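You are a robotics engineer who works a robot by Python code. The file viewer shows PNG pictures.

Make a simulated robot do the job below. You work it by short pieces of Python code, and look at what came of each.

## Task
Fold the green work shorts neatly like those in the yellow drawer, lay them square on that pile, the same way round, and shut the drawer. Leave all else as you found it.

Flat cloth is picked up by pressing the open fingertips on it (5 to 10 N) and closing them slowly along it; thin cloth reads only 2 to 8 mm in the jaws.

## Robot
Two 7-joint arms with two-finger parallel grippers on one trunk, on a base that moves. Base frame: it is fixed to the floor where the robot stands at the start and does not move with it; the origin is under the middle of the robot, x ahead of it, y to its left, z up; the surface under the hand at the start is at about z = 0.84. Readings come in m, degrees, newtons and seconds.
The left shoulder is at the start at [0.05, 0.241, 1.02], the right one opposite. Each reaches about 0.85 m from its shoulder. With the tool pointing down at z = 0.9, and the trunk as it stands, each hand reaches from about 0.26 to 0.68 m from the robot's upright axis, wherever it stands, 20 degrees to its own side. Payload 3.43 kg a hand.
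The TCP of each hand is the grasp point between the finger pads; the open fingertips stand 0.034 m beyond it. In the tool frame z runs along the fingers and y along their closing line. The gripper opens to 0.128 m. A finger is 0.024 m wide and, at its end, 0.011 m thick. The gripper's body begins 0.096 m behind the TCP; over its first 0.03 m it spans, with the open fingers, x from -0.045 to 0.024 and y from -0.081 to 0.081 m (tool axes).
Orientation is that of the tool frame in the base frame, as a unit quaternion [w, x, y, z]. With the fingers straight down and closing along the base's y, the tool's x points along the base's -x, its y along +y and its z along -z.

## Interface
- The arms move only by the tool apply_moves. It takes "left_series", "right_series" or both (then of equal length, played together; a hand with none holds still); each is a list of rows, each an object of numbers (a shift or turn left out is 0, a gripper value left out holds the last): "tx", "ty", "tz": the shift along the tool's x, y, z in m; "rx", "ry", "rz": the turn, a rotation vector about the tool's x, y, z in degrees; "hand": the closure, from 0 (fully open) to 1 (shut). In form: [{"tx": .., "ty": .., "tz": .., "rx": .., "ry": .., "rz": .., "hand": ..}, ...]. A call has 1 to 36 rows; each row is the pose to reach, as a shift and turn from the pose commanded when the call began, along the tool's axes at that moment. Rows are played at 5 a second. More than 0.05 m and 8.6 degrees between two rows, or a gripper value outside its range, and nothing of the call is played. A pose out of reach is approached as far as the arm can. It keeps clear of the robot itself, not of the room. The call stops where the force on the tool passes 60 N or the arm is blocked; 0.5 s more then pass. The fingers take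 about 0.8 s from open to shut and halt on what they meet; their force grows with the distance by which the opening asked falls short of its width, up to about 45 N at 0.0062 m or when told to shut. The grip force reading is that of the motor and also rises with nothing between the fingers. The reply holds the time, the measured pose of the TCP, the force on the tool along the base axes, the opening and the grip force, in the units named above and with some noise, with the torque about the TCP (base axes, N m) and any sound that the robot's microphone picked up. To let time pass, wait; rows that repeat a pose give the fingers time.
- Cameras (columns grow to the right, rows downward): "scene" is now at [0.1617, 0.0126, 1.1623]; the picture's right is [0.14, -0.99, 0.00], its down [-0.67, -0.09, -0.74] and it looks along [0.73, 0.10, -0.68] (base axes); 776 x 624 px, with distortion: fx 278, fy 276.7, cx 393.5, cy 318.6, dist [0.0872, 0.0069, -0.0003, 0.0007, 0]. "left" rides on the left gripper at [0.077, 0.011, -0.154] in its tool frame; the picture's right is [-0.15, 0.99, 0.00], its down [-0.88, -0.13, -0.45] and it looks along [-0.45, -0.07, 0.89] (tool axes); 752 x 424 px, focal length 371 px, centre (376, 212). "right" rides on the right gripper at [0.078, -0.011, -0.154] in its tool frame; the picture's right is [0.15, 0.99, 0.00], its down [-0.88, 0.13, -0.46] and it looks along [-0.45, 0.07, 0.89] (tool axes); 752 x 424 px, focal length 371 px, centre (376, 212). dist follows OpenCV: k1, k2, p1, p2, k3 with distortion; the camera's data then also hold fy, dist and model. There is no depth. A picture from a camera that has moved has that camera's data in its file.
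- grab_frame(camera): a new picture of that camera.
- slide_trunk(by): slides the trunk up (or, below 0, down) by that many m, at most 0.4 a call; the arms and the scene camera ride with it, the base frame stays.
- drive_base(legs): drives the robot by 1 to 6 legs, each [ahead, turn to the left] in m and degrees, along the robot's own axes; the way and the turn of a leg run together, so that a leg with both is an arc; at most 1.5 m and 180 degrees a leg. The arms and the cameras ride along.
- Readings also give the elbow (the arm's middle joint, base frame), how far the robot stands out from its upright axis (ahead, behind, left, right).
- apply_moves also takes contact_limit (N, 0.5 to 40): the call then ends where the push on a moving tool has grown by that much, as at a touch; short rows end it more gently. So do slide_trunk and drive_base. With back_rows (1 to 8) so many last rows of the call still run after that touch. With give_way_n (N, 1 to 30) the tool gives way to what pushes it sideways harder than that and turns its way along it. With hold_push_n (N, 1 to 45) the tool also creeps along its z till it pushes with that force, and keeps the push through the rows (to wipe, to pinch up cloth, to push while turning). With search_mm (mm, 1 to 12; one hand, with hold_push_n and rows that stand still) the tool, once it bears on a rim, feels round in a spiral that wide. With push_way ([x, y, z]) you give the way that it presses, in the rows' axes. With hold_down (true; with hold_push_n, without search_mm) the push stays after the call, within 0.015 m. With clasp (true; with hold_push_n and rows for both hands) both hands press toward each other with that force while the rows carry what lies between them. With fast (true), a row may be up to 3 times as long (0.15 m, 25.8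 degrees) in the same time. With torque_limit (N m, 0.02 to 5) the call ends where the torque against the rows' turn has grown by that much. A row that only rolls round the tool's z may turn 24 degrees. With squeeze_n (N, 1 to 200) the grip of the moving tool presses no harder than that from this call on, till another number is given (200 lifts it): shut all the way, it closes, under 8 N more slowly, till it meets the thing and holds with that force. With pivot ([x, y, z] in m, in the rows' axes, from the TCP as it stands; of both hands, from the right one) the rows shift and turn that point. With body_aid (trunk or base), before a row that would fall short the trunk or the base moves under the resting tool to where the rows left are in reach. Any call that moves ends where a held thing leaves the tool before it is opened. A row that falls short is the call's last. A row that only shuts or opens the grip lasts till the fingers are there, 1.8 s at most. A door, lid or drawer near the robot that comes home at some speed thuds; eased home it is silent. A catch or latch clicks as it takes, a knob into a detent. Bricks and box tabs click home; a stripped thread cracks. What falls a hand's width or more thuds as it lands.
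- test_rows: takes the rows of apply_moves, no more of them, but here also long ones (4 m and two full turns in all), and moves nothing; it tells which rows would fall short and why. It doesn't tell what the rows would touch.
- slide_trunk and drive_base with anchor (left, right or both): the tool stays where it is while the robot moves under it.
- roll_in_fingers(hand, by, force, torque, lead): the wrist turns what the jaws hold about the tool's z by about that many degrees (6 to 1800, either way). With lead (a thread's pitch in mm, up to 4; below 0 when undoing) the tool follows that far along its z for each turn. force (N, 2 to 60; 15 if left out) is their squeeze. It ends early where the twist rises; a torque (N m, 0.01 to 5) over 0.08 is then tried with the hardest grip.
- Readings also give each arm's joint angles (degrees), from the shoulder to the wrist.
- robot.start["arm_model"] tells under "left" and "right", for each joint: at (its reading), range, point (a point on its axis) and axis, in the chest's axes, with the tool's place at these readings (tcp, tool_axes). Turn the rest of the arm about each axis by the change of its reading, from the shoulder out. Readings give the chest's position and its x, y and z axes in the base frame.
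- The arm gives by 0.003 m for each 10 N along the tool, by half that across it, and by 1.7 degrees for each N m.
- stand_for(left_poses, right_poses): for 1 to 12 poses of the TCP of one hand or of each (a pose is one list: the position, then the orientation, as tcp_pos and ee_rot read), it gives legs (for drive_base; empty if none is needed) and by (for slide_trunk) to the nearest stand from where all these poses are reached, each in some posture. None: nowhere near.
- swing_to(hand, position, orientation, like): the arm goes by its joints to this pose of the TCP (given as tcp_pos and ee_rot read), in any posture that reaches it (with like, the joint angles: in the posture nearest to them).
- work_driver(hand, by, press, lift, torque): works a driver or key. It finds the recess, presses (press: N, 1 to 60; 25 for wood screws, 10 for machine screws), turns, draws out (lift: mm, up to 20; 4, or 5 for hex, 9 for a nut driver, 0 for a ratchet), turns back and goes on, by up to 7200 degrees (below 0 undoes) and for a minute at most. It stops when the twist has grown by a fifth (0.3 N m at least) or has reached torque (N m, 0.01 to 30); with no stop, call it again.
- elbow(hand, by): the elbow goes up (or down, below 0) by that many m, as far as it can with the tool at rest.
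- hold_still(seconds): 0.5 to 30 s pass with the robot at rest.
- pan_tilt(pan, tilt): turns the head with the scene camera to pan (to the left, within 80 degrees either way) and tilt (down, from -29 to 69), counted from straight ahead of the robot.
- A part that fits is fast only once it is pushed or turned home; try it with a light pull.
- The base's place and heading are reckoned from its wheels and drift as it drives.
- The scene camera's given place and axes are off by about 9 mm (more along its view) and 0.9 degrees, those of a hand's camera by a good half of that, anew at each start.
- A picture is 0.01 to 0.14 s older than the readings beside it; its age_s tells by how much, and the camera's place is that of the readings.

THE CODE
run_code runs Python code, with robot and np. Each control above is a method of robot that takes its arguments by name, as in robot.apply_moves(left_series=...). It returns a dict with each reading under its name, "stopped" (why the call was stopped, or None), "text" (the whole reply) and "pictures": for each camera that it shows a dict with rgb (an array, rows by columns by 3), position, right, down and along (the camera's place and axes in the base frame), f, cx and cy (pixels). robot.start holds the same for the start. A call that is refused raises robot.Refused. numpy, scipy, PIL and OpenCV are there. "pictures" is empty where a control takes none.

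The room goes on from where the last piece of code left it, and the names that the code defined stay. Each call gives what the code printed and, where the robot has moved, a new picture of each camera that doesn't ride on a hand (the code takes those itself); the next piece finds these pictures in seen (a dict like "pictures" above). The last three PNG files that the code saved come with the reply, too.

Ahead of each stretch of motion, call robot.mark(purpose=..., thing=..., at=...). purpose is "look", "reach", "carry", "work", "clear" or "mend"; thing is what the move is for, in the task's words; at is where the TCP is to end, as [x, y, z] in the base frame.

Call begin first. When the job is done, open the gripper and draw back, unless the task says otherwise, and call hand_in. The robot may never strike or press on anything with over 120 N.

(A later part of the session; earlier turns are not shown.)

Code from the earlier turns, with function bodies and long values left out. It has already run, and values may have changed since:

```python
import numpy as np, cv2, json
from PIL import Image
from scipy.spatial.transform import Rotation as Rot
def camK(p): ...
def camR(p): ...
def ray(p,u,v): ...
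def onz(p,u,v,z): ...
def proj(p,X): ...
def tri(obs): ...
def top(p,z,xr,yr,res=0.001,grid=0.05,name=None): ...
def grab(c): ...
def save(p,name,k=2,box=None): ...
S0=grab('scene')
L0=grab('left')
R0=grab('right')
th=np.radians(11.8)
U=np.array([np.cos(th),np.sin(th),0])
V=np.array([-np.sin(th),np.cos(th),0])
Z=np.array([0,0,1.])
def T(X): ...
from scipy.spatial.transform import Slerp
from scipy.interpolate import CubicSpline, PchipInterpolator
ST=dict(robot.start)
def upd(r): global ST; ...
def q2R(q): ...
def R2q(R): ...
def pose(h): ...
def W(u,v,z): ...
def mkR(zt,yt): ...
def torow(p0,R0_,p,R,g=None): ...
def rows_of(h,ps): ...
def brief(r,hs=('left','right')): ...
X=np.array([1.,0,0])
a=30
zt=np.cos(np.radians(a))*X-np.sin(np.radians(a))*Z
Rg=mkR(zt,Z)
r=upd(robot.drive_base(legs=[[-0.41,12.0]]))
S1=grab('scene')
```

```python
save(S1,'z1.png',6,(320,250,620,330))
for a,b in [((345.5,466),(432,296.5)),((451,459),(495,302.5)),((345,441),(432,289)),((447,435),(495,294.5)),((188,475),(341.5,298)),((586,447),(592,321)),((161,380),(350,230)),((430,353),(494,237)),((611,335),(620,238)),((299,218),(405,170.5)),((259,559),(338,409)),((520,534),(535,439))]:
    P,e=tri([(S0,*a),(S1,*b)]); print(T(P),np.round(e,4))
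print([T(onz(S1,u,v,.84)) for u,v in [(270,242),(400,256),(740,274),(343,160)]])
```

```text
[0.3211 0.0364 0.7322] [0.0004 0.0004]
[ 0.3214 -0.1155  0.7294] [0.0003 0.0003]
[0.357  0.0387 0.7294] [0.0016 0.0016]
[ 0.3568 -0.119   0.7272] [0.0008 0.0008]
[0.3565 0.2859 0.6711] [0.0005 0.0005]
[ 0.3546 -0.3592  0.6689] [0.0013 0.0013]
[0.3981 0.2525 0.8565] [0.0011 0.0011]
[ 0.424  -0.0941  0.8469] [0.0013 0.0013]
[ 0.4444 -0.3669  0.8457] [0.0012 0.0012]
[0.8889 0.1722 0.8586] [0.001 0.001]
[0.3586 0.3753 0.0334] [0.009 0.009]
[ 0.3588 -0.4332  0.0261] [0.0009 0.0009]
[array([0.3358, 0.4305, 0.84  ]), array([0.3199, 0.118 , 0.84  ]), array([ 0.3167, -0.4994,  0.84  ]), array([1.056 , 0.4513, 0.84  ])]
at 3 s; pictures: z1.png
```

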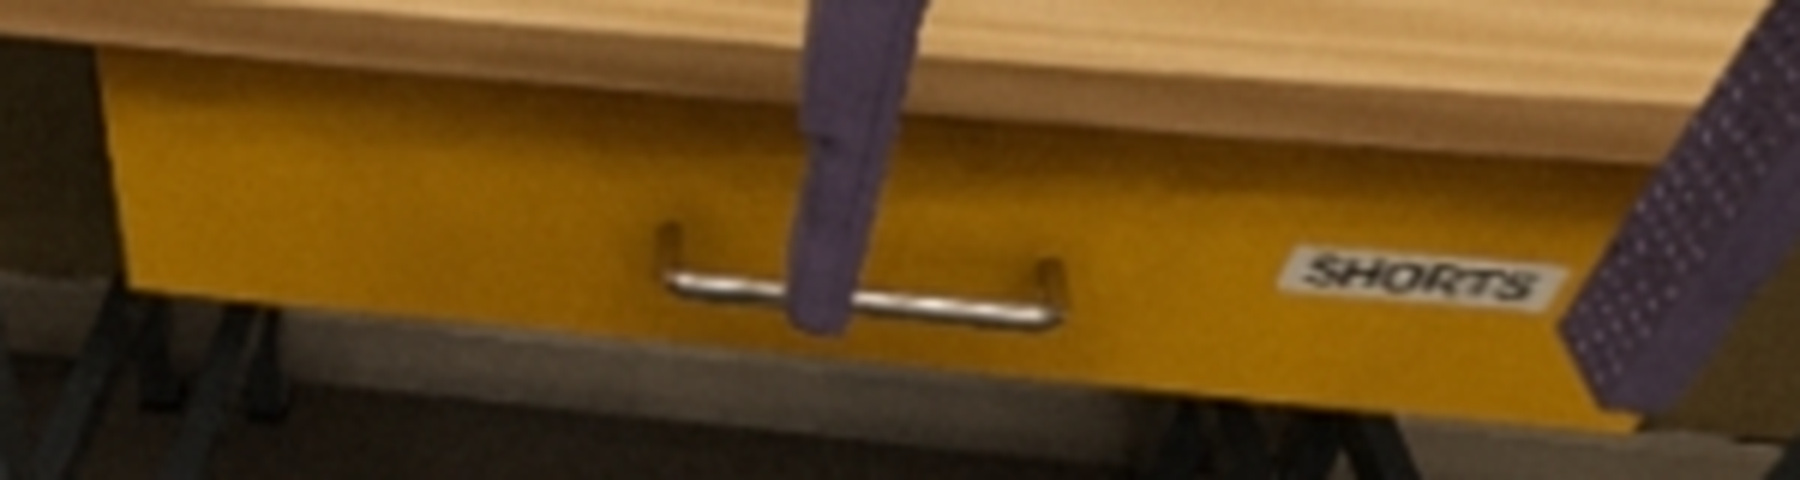

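```python
from scipy.spatial.transform import RotationSpline
GR={'left':0.0,'right':0.0}
def gw(w): return 1-w/0.128
def dense(h,wps,start=None,n=400,ts=None):
    p0,r0=start if start else pose(h)
    P=[p0]+[np.array(w[0],float) for w in wps]; Rs=[r0]+[w[1] for w in wps]; G=[GR[h]]
    for w in wps: G.append(w[2] if len(w)>2 and w[2] is not None else G[-1])
    if ts is None:
        d=[max(np.linalg.norm(P[i+1]-P[i]),(Rs[i].inv()*Rs[i+1]).magnitude()*0.33,1e-3) for i in range(len(P)-1)]
        ts=np.r_[0,np.cumsum(d)]
    ts=np.array(ts,float)/ts[-1]; s=np.linspace(0,1,n)
    Pp=PchipInterpolator(ts,np.array(P))(s) if len(P)>2 else P[0]+np.outer(s,P[1]-P[0])
    Rr=Slerp(ts,Rot.concatenate(Rs))(s)
    return Pp,Rr,np.interp(s,ts,G)
def timing(ds,v=0.04,w=7.5,ramp=2.0,nmin=1):
    c=np.zeros(len(ds[0][0])-1)
    for Pp,Rr,_ in ds:
        c=np.maximum(c,np.maximum(np.linalg.norm(np.diff(Pp,axis=0),axis=1)/v,np.degrees((Rr[:-1].inv()*Rr[1:]).magnitude())/w))
    c=np.r_[0,np.cumsum(c+1e-9)]; L=c[-1]
    n=max(int(np.ceil(L+ramp)),nmin)
    t=(np.arange(n)+0.5); vel=np.minimum(1,np.minimum(t,n-t)/max(ramp,1e-3)); 
    s=np.cumsum(vel)/vel.sum()*L
    return np.interp(s,c,np.arange(len(c)))
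def sample(d,idx):
    Pp,Rr,G=d; k=np.arange(len(G)); sl=Slerp(k,Rr)
    return [(np.array([np.interp(i,k,Pp[:,j]) for j in range(3)]),sl(min(i,k[-1])),float(np.interp(i,k,G))) for i in idx]
def plan(v=0.04,w=7.5,ramp=2.0,nmin=1,ts=None,**hw):
    ds={h:dense(h,x,ts=ts) for h,x in hw.items()}
    idx=timing(list(ds.values()),v,w,ramp,nmin)
    return {h:sample(d,idx) for h,d in ds.items()}
def test(pl):
    n=len(next(iter(pl.values())))
    if n>36:
        k=np.unique(np.round(np.linspace(0,n-1,36)).astype(int)); pl={h:[x[i] for i in k] for h,x in pl.items()}
    return robot.test_rows(**{h+'_series':rows_of(h,x) for h,x in pl.items()})['text']
def run(pl,show=True,**kw):
    n=len(next(iter(pl.values())))
    for i in range(0,n,36):
        r=upd(robot.apply_moves(**{h+'_series':rows_of(h,x[i:i+36]) for h,x in pl.items()},**kw))
        for h,x in pl.items(): GR[h]=x[i:i+36][-1][2]
        if r['stopped']: break
    if show: print('rows',n); brief(r,tuple(pl))
    return r
def mark(purpose,thing,at): robot.mark(purpose=purpose,thing=thing,at=[float(x) for x in at])
a=np.radians(28); zh=np.cos(a)*U-np.sin(a)*Z; RH=mkR(zh,Z)
bar=W(0.321,-0.04,0.731)
pre=bar-0.085*zh
pl=plan(right=[(pre,RH,gw(0.045))])
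t=test(pl); print(t)
if 'every row' in t:
    mark('reach','yellow drawer handle',bar-0.018*zh)
    run(pl)
    R1=grab('right'); save(R1,'r.png'); S2=grab('scene'); save(S2,'s.png',4,(340,180,660,380))
```

```text
every row is in reach
rows 17
t 6.5 stopped None base [-0.3984, -0.0406, 12.1] chest z 1.0201
  right T [ 0.2453 -0.0401  0.7715] F [2.2, 4.4, -0.3] w 0.0466 gf 0.1 q [85.6, 23.4, -109.7, 95.9, -163.9, 67.3, 12.5] el [-0.0556 -0.3051  0.991 ]
right joints allow a turn about the tool's z of: [160.0, -220.0]
at 6 s; pictures: scene, r.png, s.png
```

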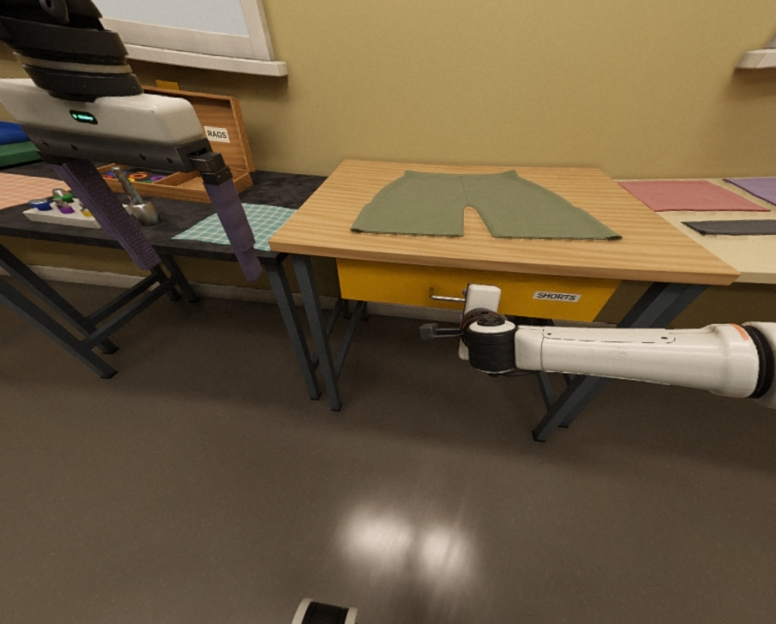

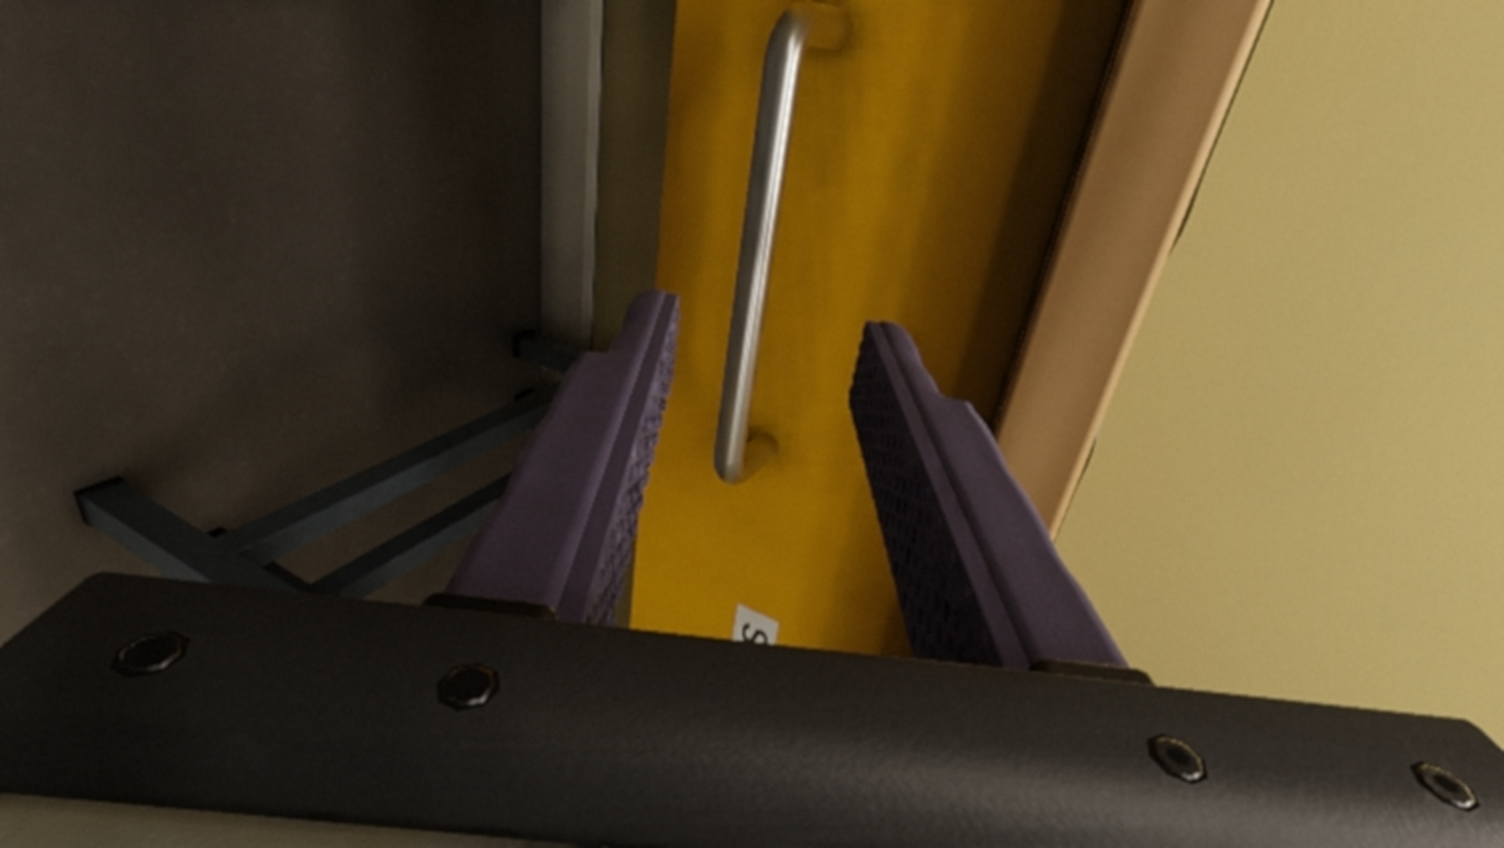

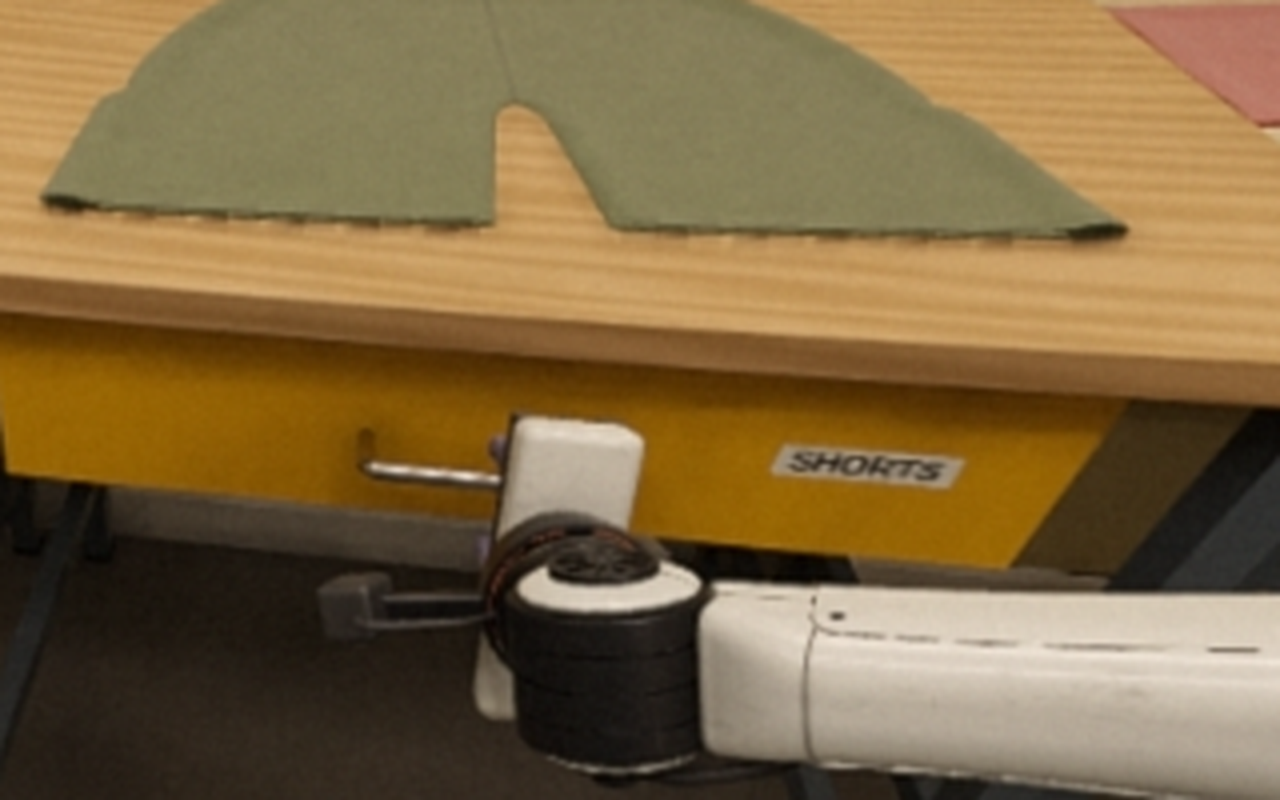

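```python
for a_,b_,c_ in [((345.5,466),(432,296.5),(396,14)),((451,459),(495,302.5),(365,233))]:
    P,e=tri([(S0,*a_),(S1,*b_),(R1,*c_)]); print(T(P),np.round(e,4))
    P,e=tri([(S0,*a_),(R1,*c_)]); print(T(P),np.round(e,4))
# fingertips check
p,R=pose('right'); w=ST['right_gripper_width']
for sy in(-1,1): print(proj(R1,[p+R.apply([sx*0.012,sy*w/2,0.034]) for sx in(1,-1)])*2)
print(proj(R1,[bar+0.075*V,bar,bar-0.075*V])*2)
g=bar-0.018*zh
print(robot.test_rows(right_series=rows_of('right',[(g,RH)]+[(g-d*U,RH) for d in (0.05,.1,.15,.2,.25,.3,.32,.34,.36)]))['text'])
```

```text
[0.3217 0.0389 0.7311] [0.0019 0.003  0.0048]
[0.3224 0.0404 0.7301] [0.0033 0.0033]
[ 0.3253 -0.113   0.7277] [0.0045 0.0032 0.0076]
[ 0.3247 -0.1108  0.7293] [0.006 0.006]
[[669.13277377 314.01852269]
 [660.93483219 395.66664912]]
[[842.39273535 338.25751592]
 [825.38020446 417.45952524]]
[[786.17682442  61.4641442 ]
 [749.53944924 307.6364106 ]
 [721.63189264 495.15165758]]
right hand would fall short: row 9, 10 (row 9: the arm would meet the robot's body; short by 0.018 m and 0.0 degrees; no clear posture reaches the last pose from here; it does with the base -0.1 m ahead and 0.0 to the left; it does with the tool turned by [-3.0, 15.0, 0.0] degrees about the base axes; with body_aid the robot looks for a place from which the rows are in reach)
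at 6 s; pictures: scene
```

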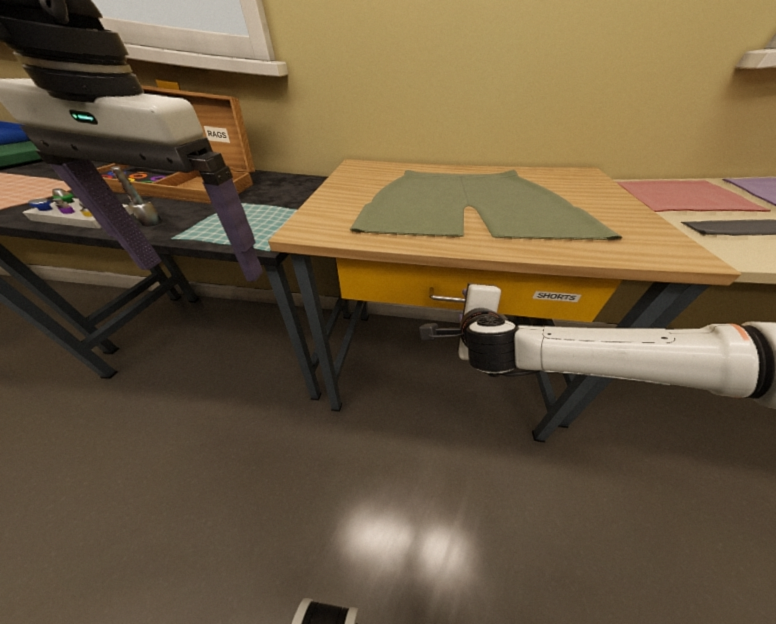

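```python
bar=W(0.322,-0.04,0.728); g=bar-0.018*zh
pl=plan(v=0.025,right=[(g,RH,gw(0.036))])
pl['right']+= [(g,RH,1.0)]
r=run(pl)
if not r['stopped'] and 0.005<r['right_gripper_width']<0.02:
    mark('work','yellow drawer',g-0.26*U)
    pl=plan(v=0.028,ramp=3,right=[(pose('right')[0]-0.26*U,RH,1.0)])
    r=run(pl,give_way_n=10)
    S2=grab('scene'); save(S2,'s.png',3,(200,140,720,480))
```

```text
rows 6
t 8.5 stopped None base [-0.3984, -0.0406, 12.1] chest z 1.0197
  right T [ 0.3063 -0.0398  0.7357] F [1.3, 4.7, 0.0] w 0.0117 gf 45.6 q [82.4, 16.7, -111.5, 76.5, -163.8, 54.9, 11.5] el [-0.0484 -0.2708  0.972 ]
right joints allow a turn about the tool's z of: [160.0, -210.0]
rows 13
t 11.5 stopped None base [-0.3984, -0.0406, 12.1] chest z 1.0197
  right T [ 0.0475 -0.0426  0.7357] F [8.3, -0.6, -0.3] w 0.0117 gf 44.7 q [94.0, 11.8, -134.5, 128.8, -165.0, 98.3, 47.1] el [-0.0406 -0.2479  1.027 ]
right joints allow a turn about the tool's z of: [120.0, -240.0]
at 11 s; pictures: scene, s.png
```

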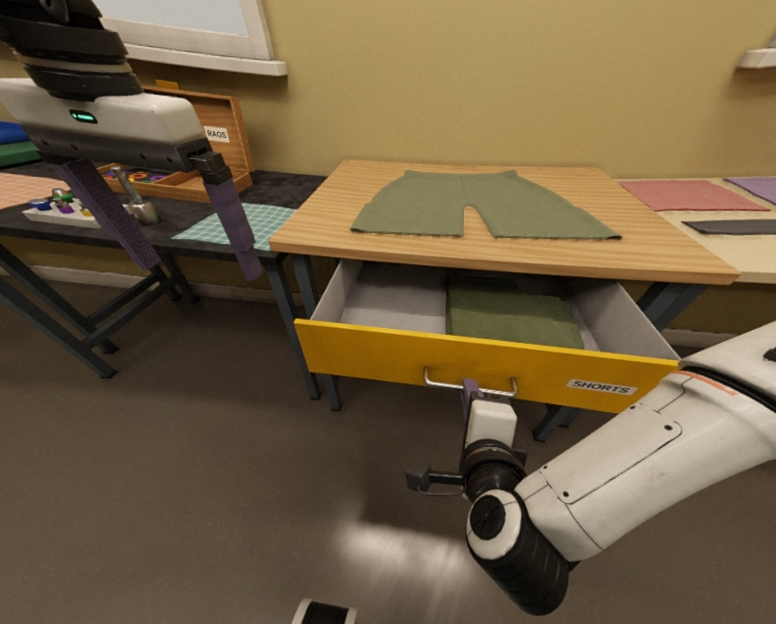

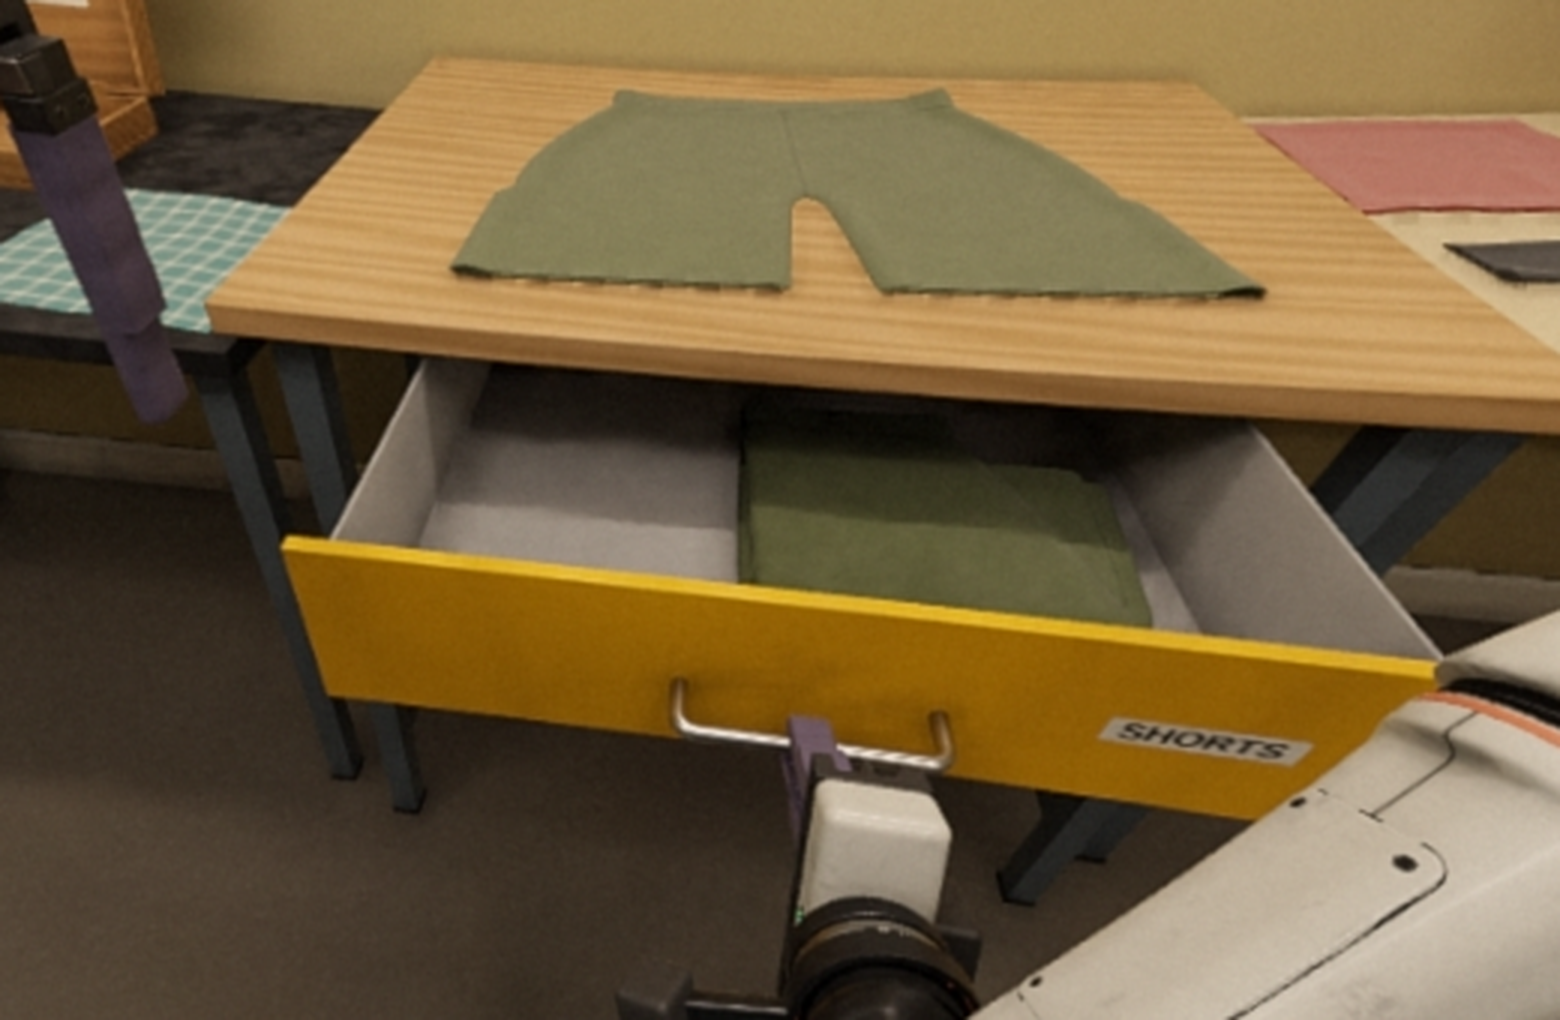

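```python
def avg(c,n=10):
    ps=[grab(c) for _ in range(n)]; p=dict(ps[-1]); p['f32']=np.mean([q['rgb'].astype(np.float32) for q in ps],0); p['rgb']=p['f32'].round().astype(np.uint8); return p
def enh(p,name,box=None,k=4,gam=0.6,hi=150):
    a=p.get('f32',p['rgb'].astype(np.float32))
    if box: a=a[box[1]:box[3],box[0]:box[2]]
    a=cv2.resize(a,None,fx=k,fy=k,interpolation=cv2.INTER_CUBIC)
    Image.fromarray((np.clip(a/hi,0,1)**gam*255).astype(np.uint8)).save(name)
S2=avg('scene',12)
enh(S2,'s.png',(425,255,605,360),9,0.8,100)
L2=grab('left'); save(L2,'l.png',1.5)
print(ST['time_s'],robot.grab_frame(camera='left').get('time_s'))
```

```text
11.5 None
at 11 s; pictures: s.png, l.png
```

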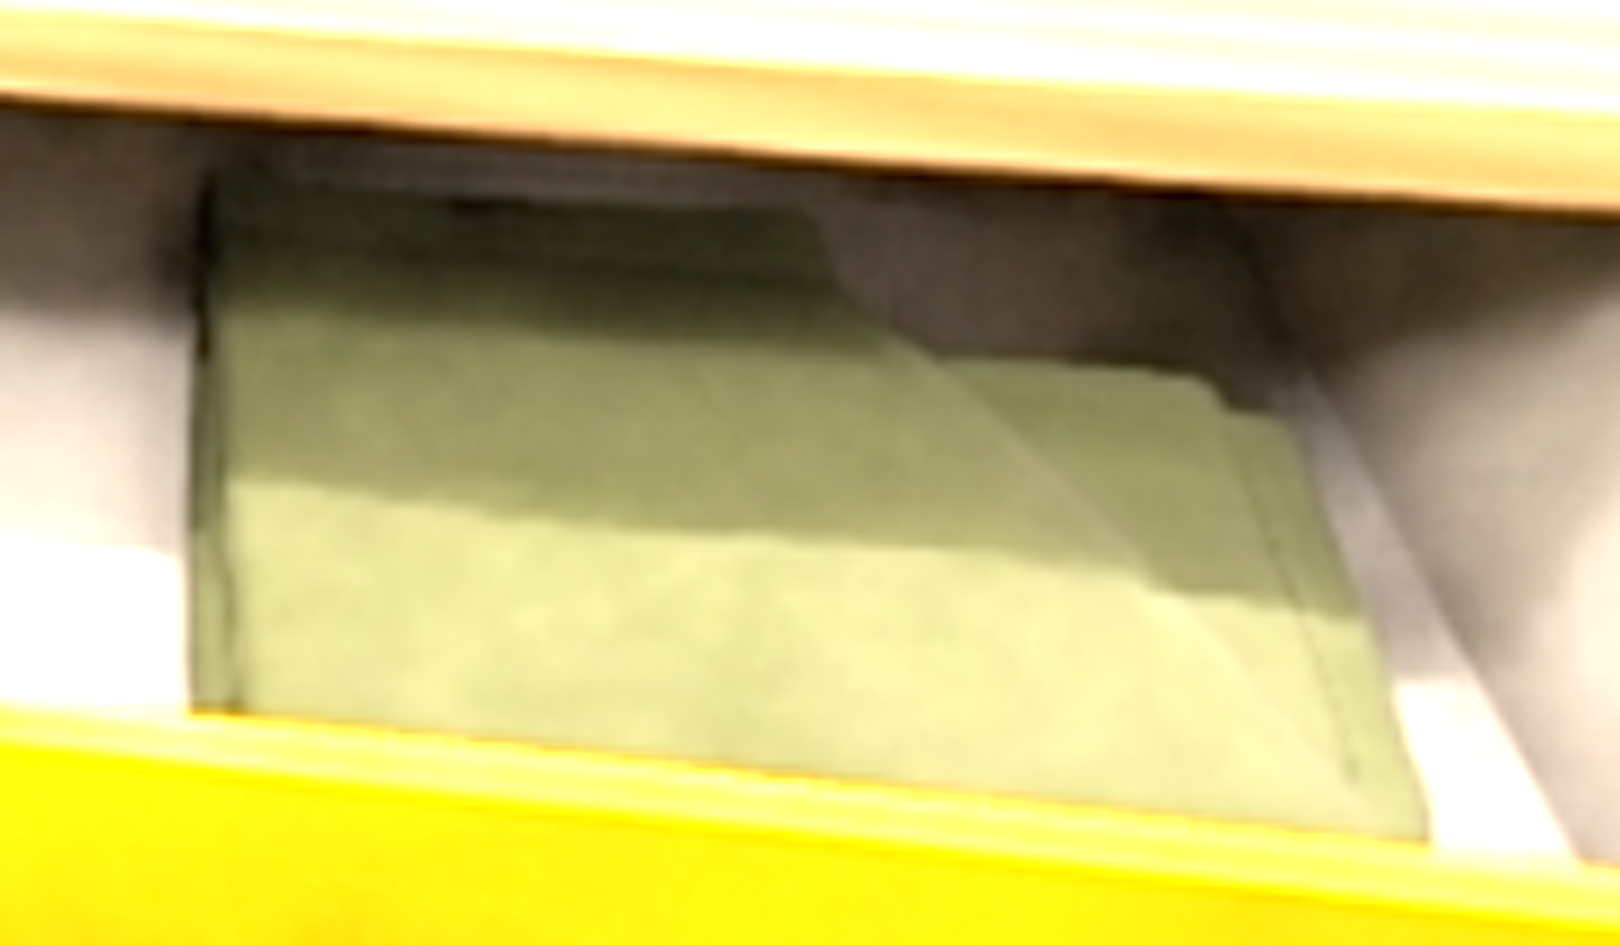

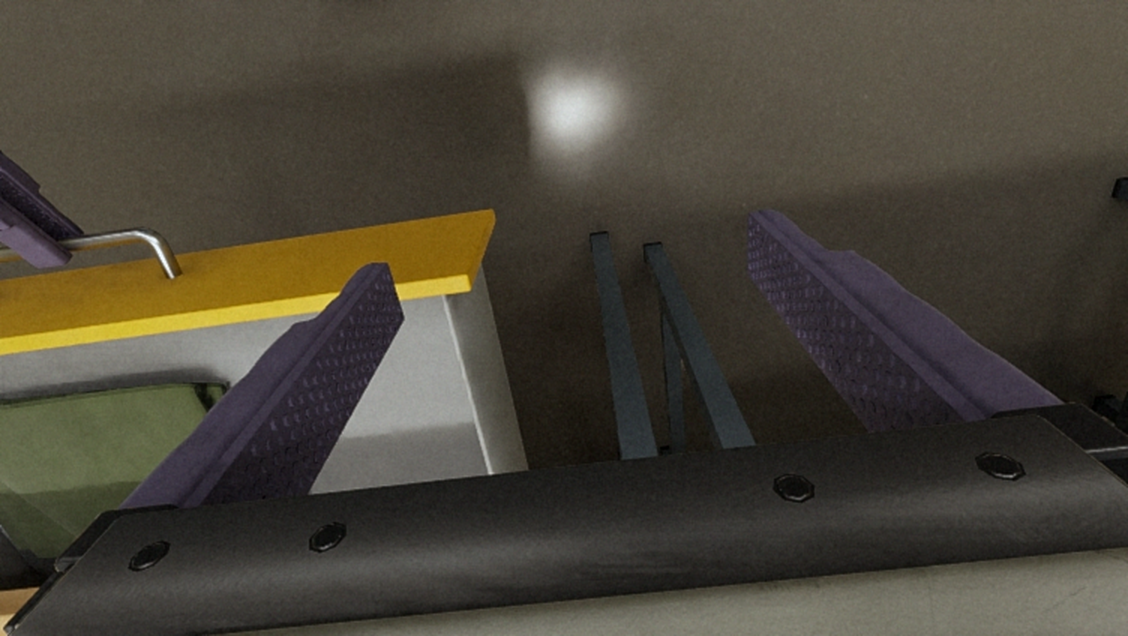

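```python
def topT(p,z,ur,vr,res=0.001,grid=0.05,name=None,gam=1.0,hi=255.):
    us=np.arange(ur[1],ur[0],-res); vs=np.arange(vr[1],vr[0],-res)
    Ug,Vg=np.meshgrid(us,vs,indexing='ij')
    P=np.outer(Ug.ravel(),U)+np.outer(Vg.ravel(),V)+z*Z
    uv=proj(p,P).reshape(len(us),len(vs),2).astype(np.float32)
    a=p.get('f32',p['rgb'].astype(np.float32))
    im=cv2.remap(a,uv[...,0],uv[...,1],cv2.INTER_CUBIC)
    im=(np.clip(im/hi,0,1)**gam*255).astype(np.uint8).copy()
    if grid:
        ov=im.copy()
        for x in np.arange(np.ceil(ur[0]/grid)*grid,ur[1],grid):
            r=int(round((ur[1]-x)/res)); cv2.line(ov,(0,r),(im.shape[1],r),(255,255,255),1)
            for I in(im,ov): cv2.putText(I,f'{x:.2f}',(2,r-2),0,0.45,(0,255,255),1)
        for y in np.arange(np.ceil(vr[0]/grid)*grid,vr[1],grid):
            c=int(round((vr[1]-y)/res)); cv2.line(ov,(c,0),(c,im.shape[0]),(255,255,255),1)
            for I in(im,ov): cv2.putText(I,f'{y:.2f}',(c+2,12),0,0.45,(0,255,255),1)
        im=cv2.addWeighted(im,0.8,ov,0.2,0)
    if name: Image.fromarray(im).save(name)
    return im
L2=avg('left',10)
topT(S2,0.70,(0.05,0.55),(-0.42,0.1),0.0005,name='a.png',gam=0.7,hi=130)
topT(L2,0.70,(0.05,0.55),(-0.42,0.1),0.0005,name='b.png',gam=0.7,hi=170)
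topT(S0,0.848,(0.3,1.05),(-0.5,0.45),0.0008,name='c.png')
print(T(tri([(S2,294.5,319.5),(L2,313,187)])[0]))
```

```text
[0.1083 0.2866 0.813 ]
at 11 s; pictures: a.png, b.png, c.png
```

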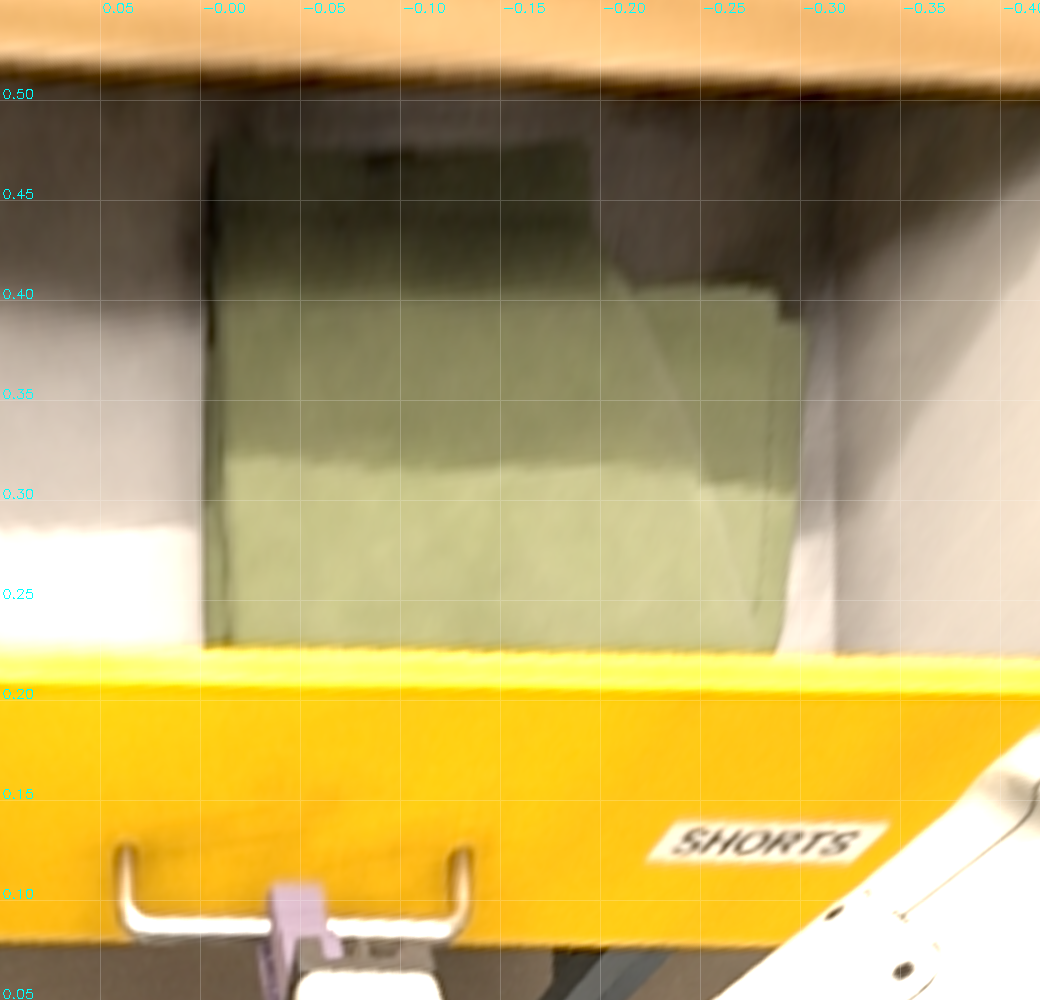

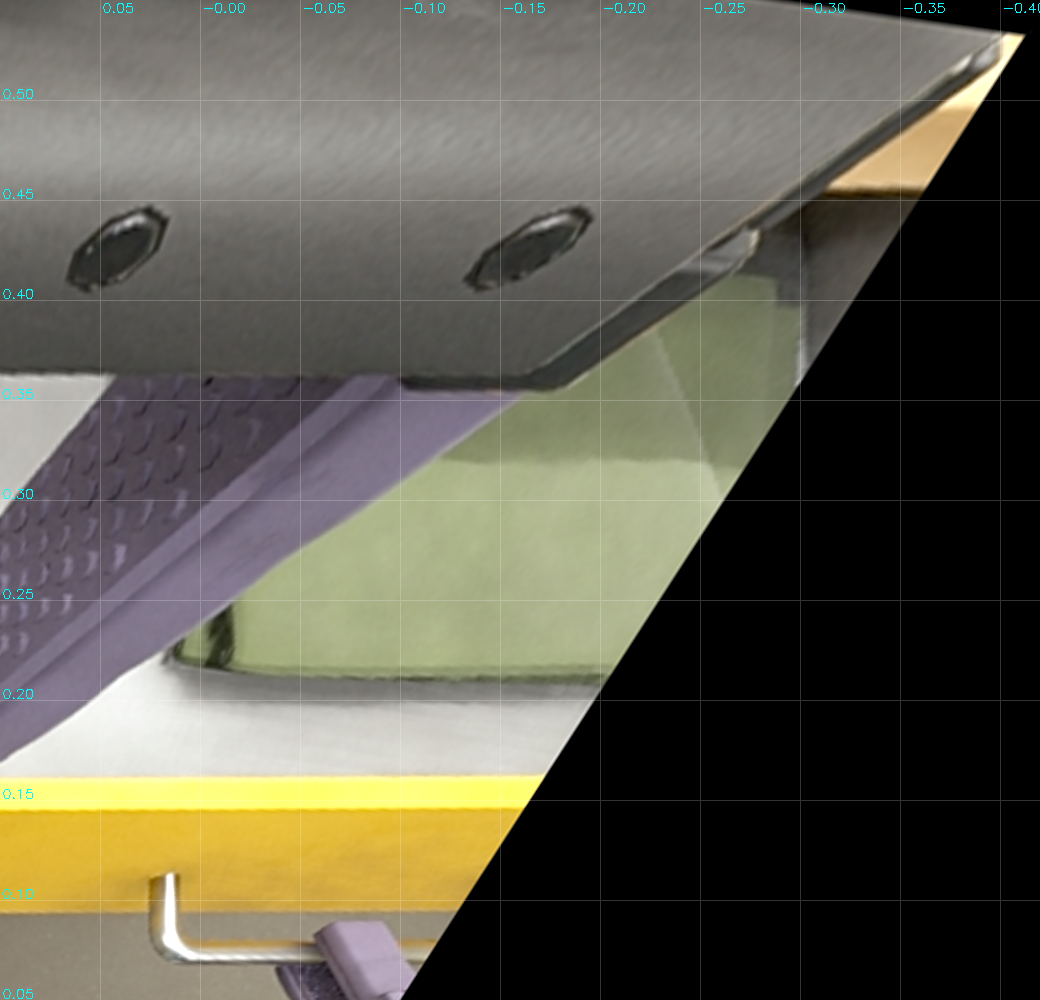

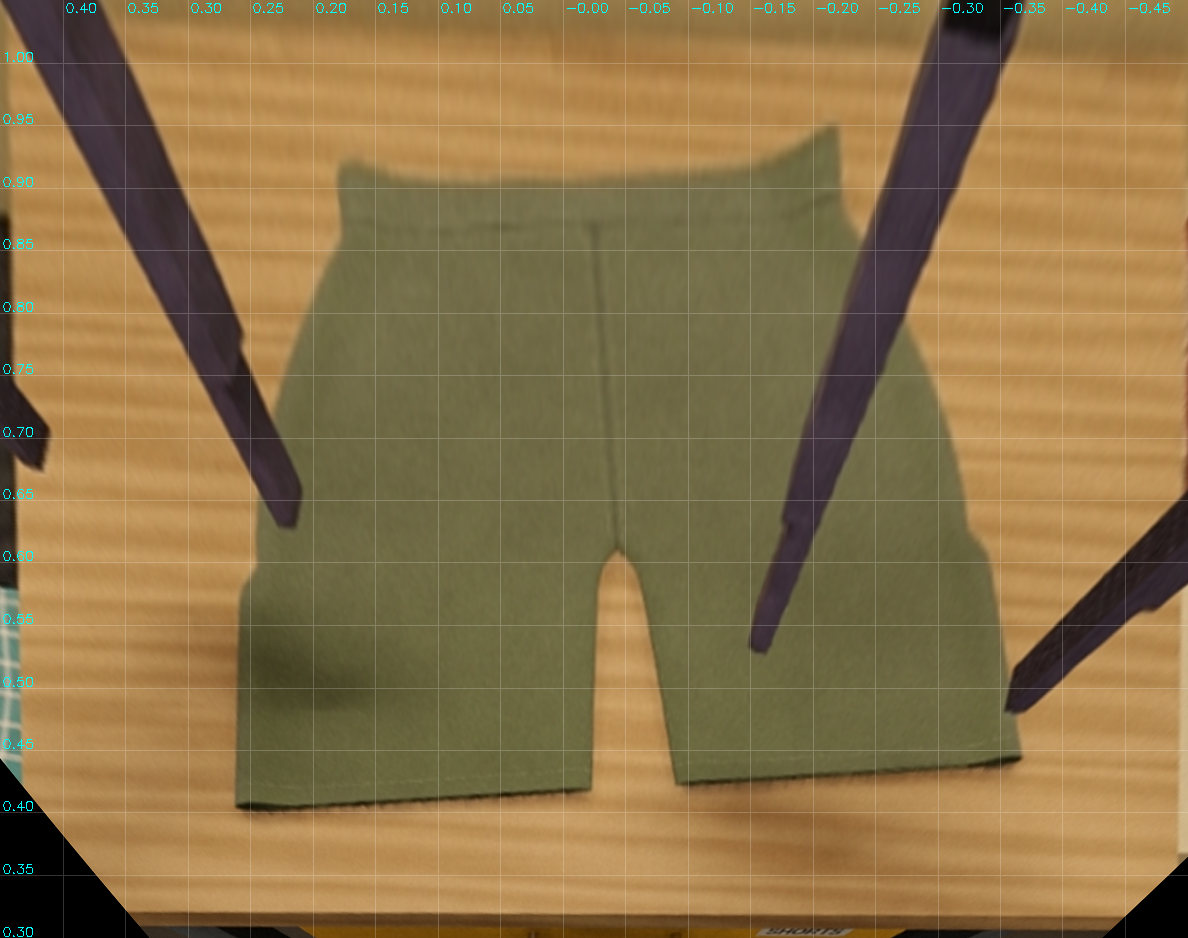

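```python
def UV(u,v,z): return W(u,v,z)
hd=np.radians(-33); pit=np.radians(58)
fw=np.cos(hd)*U+np.sin(hd)*V; lf=-np.sin(hd)*U+np.cos(hd)*V
zt=np.cos(pit)*fw-np.sin(pit)*Z
Rl=mkR(zt,lf); cam=W(0.07,0.06,0.985); pl_=cam-Rl.apply([0.077,0.011,-0.154])
print(T(pl_),[T(pl_+Rl.apply([0,s*0.075,0.034])) for s in(1,-1)])
def fake(c,p,R):
    ref=L0 if c=='left' else R0
    p0=np.array(robot.start[c+'_tcp_pos']);r0=q2R(robot.start[c+'_ee_rot'])
    d=dict(ref); d['position']=p+(R*r0.inv()).apply(ref['position']-p0)
    for k in('right','down','along'): d[k]=(R*r0.inv()).apply(ref[k])
    return d
print(proj(fake('left',pl_,Rl),[W(.21,0,.7),W(.21,-.29,.7),W(.41,-.29,.7),W(.46,-.19,.71),W(.46,0,.71)]).round())
pl=plan(left=[(pl_,Rl,0.0)])
t=test(pl);print(t)
if 'every row' in t:
    mark('look','pile of shorts in the yellow drawer',pl_)
    run(pl); L3=avg('left',10); enh(L3,'l.png',None,2.4,0.75,200)
    topT(L3,0.705,(0.12,0.55),(-0.38,0.08),0.0004,name='b.png',gam=0.7,hi=170)
```

```text
[ 0.1872 -0.0292  0.8952] [array([0.2432, 0.0239, 0.8664]), array([ 0.1615, -0.102 ,  0.8664])]
[[406. -18.]
 [203. 161.]
 [329. 220.]
 [403. 212.]
 [531. 150.]]
every row is in reach
rows 13
t 14.4 stopped None base [-0.3984, -0.0406, 12.1] chest z 1.0202
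  left T [ 0.1872 -0.0294  0.8954] F [-0.2, 1.6, 0.8] w 0.128 gf 0.0 q [113.9, 6.4, -110.0, 77.7, -83.0, 53.3, -140.2] el [-0.0631  0.2992  1.14  ]
left joints allow a turn about the tool's z of: [30.0, -340.0]
at 14 s; pictures: scene, l.png, b.png
```

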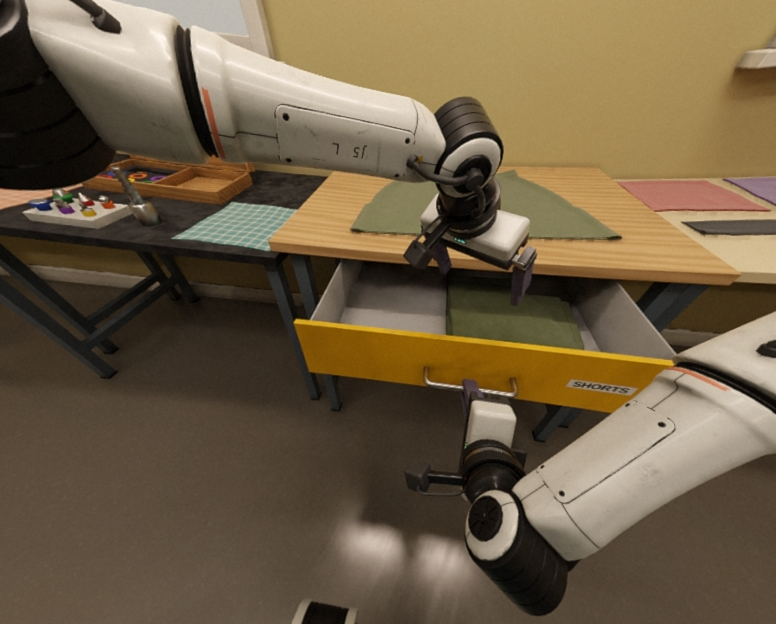

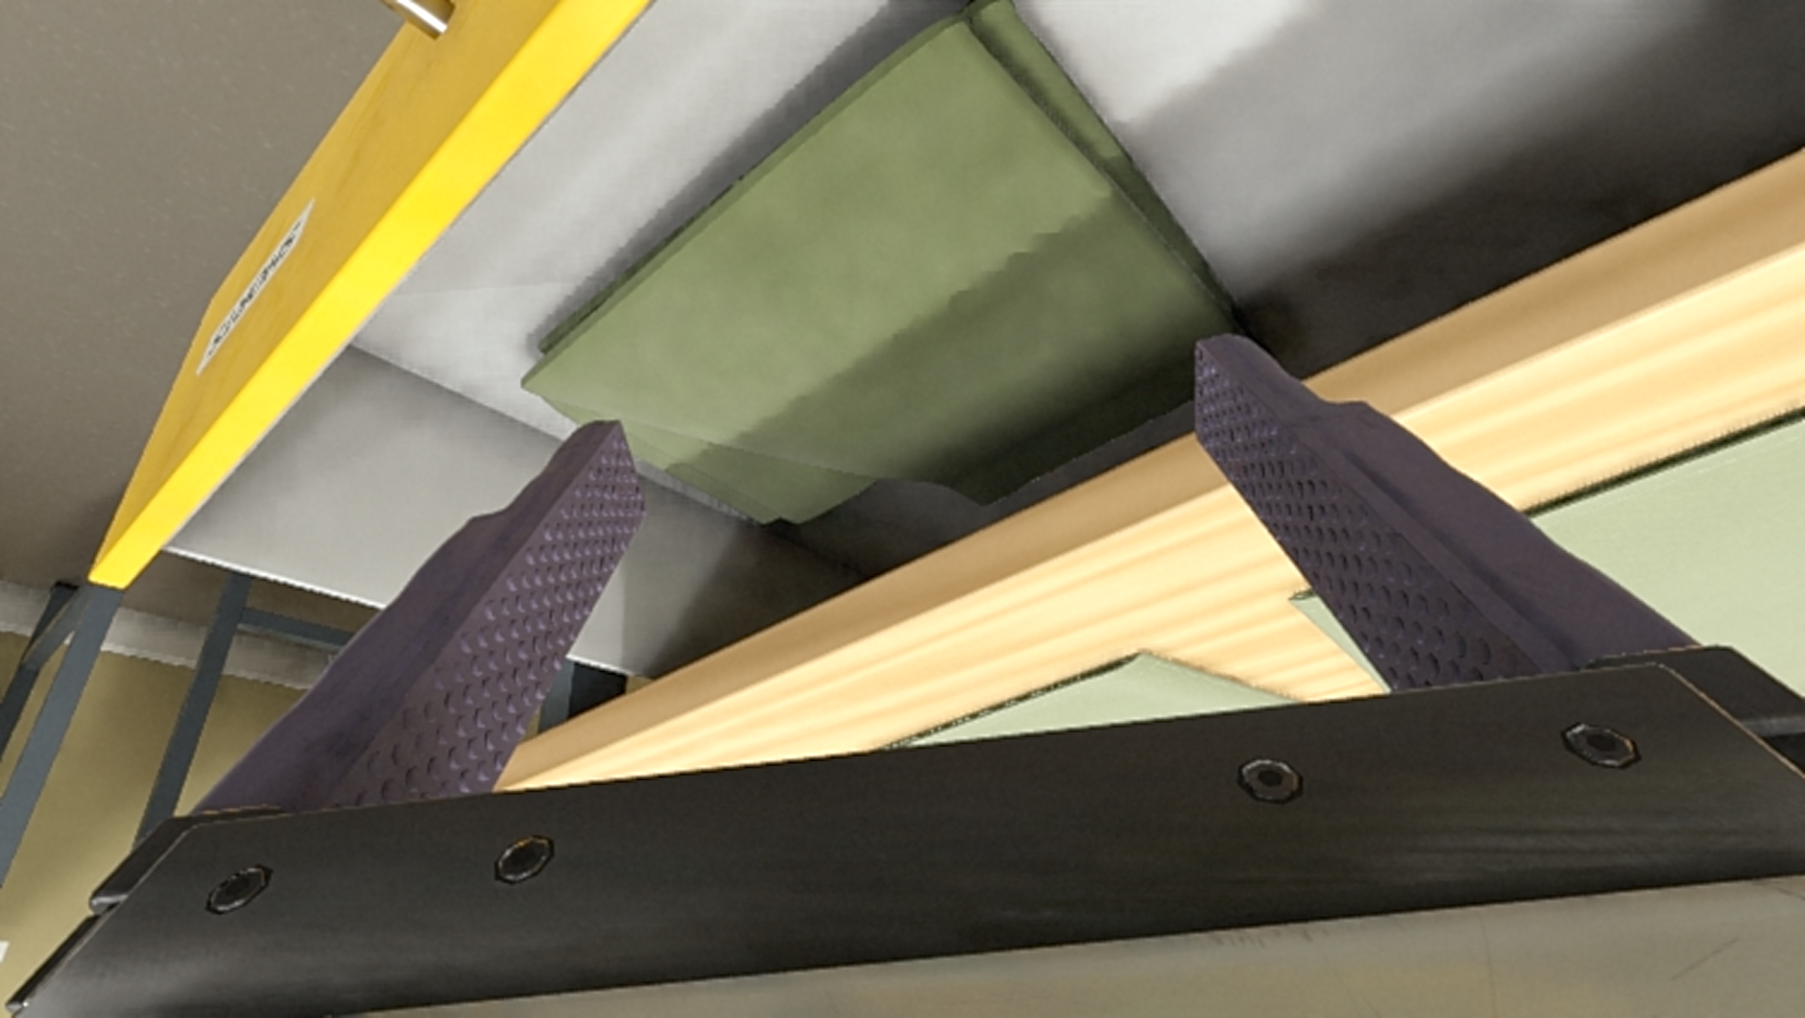

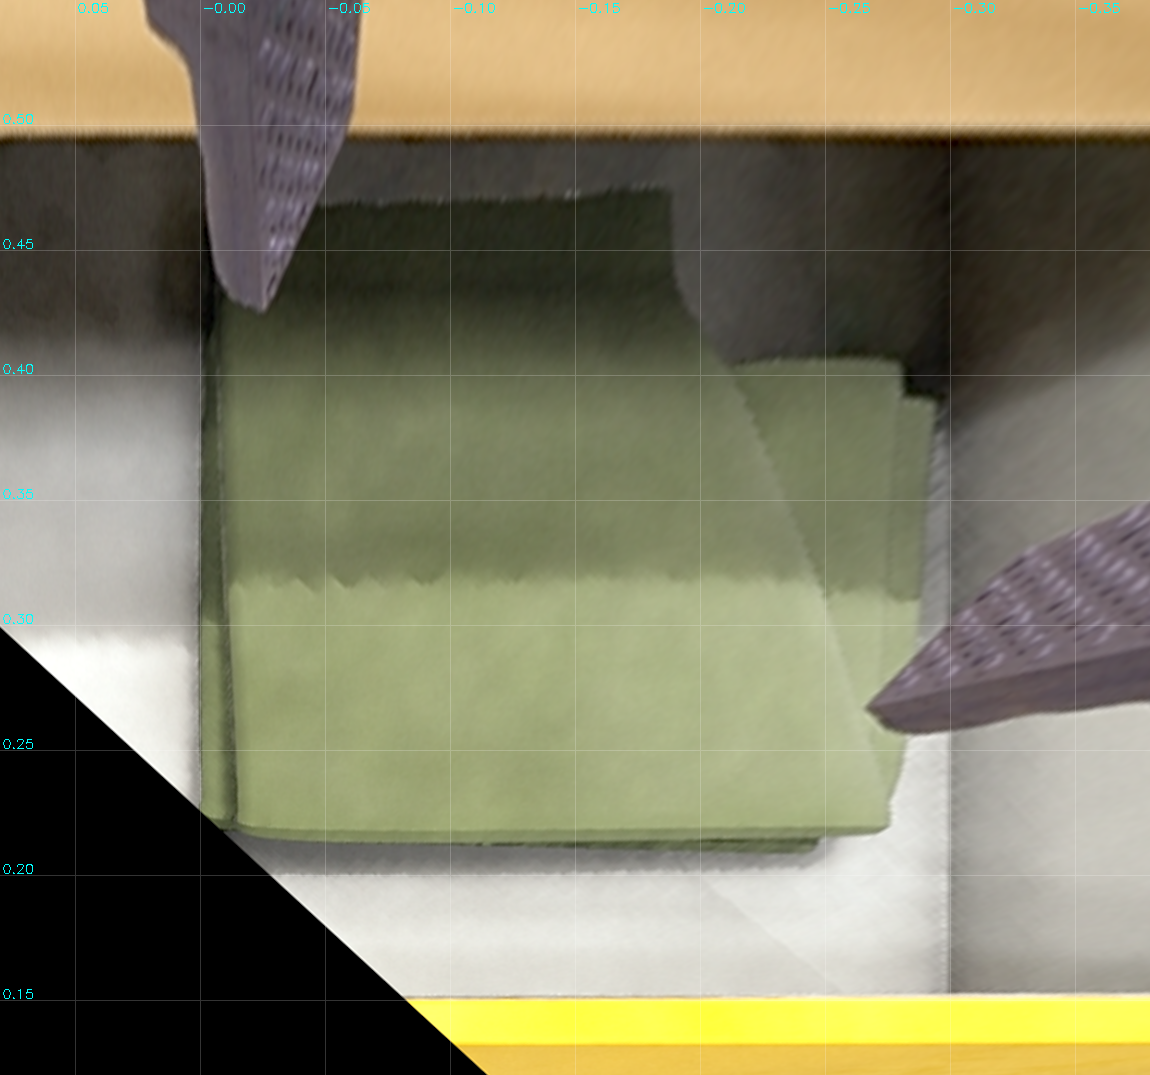

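```python
L3=avg('left',20)
a=L3['f32'][::-1,::-1]
d=dict(f32=a,rgb=L3['rgb'])
enh(d,'a.png',(220,270,440,424),7,0.7,130)
enh(d,'b.png',(340,190,560,330),7,0.7,140)
def pix(p,u,v,z): return proj(p,W(u,v,z))[0]
for nm,a_,b_ in [('waist out',(0.479,-0.193),(0.475,-0.188)),('hem top',(0.406,-0.288),(0.406,-0.281)),('hem low',(0.39,-0.304),(0.39,-0.295)),('cross',(0.405,-0.217),(0.404,-0.213))]:
    P,e=tri([(S2,*pix(S2,*a_,0.70)),(L3,*pix(L3,*b_,0.705))]);print(nm,T(P),np.round(e,4))
```

```text
waist out [ 0.4878 -0.196   0.6952] [0.0008 0.0008]
hem top [ 0.4193 -0.295   0.6922] [0.0014 0.0014]
hem low [ 0.4058 -0.3129  0.6897] [0.0011 0.0011]
cross [ 0.4125 -0.2202  0.6962] [0.0013 0.0013]
at 14 s; pictures: a.png, b.png
```

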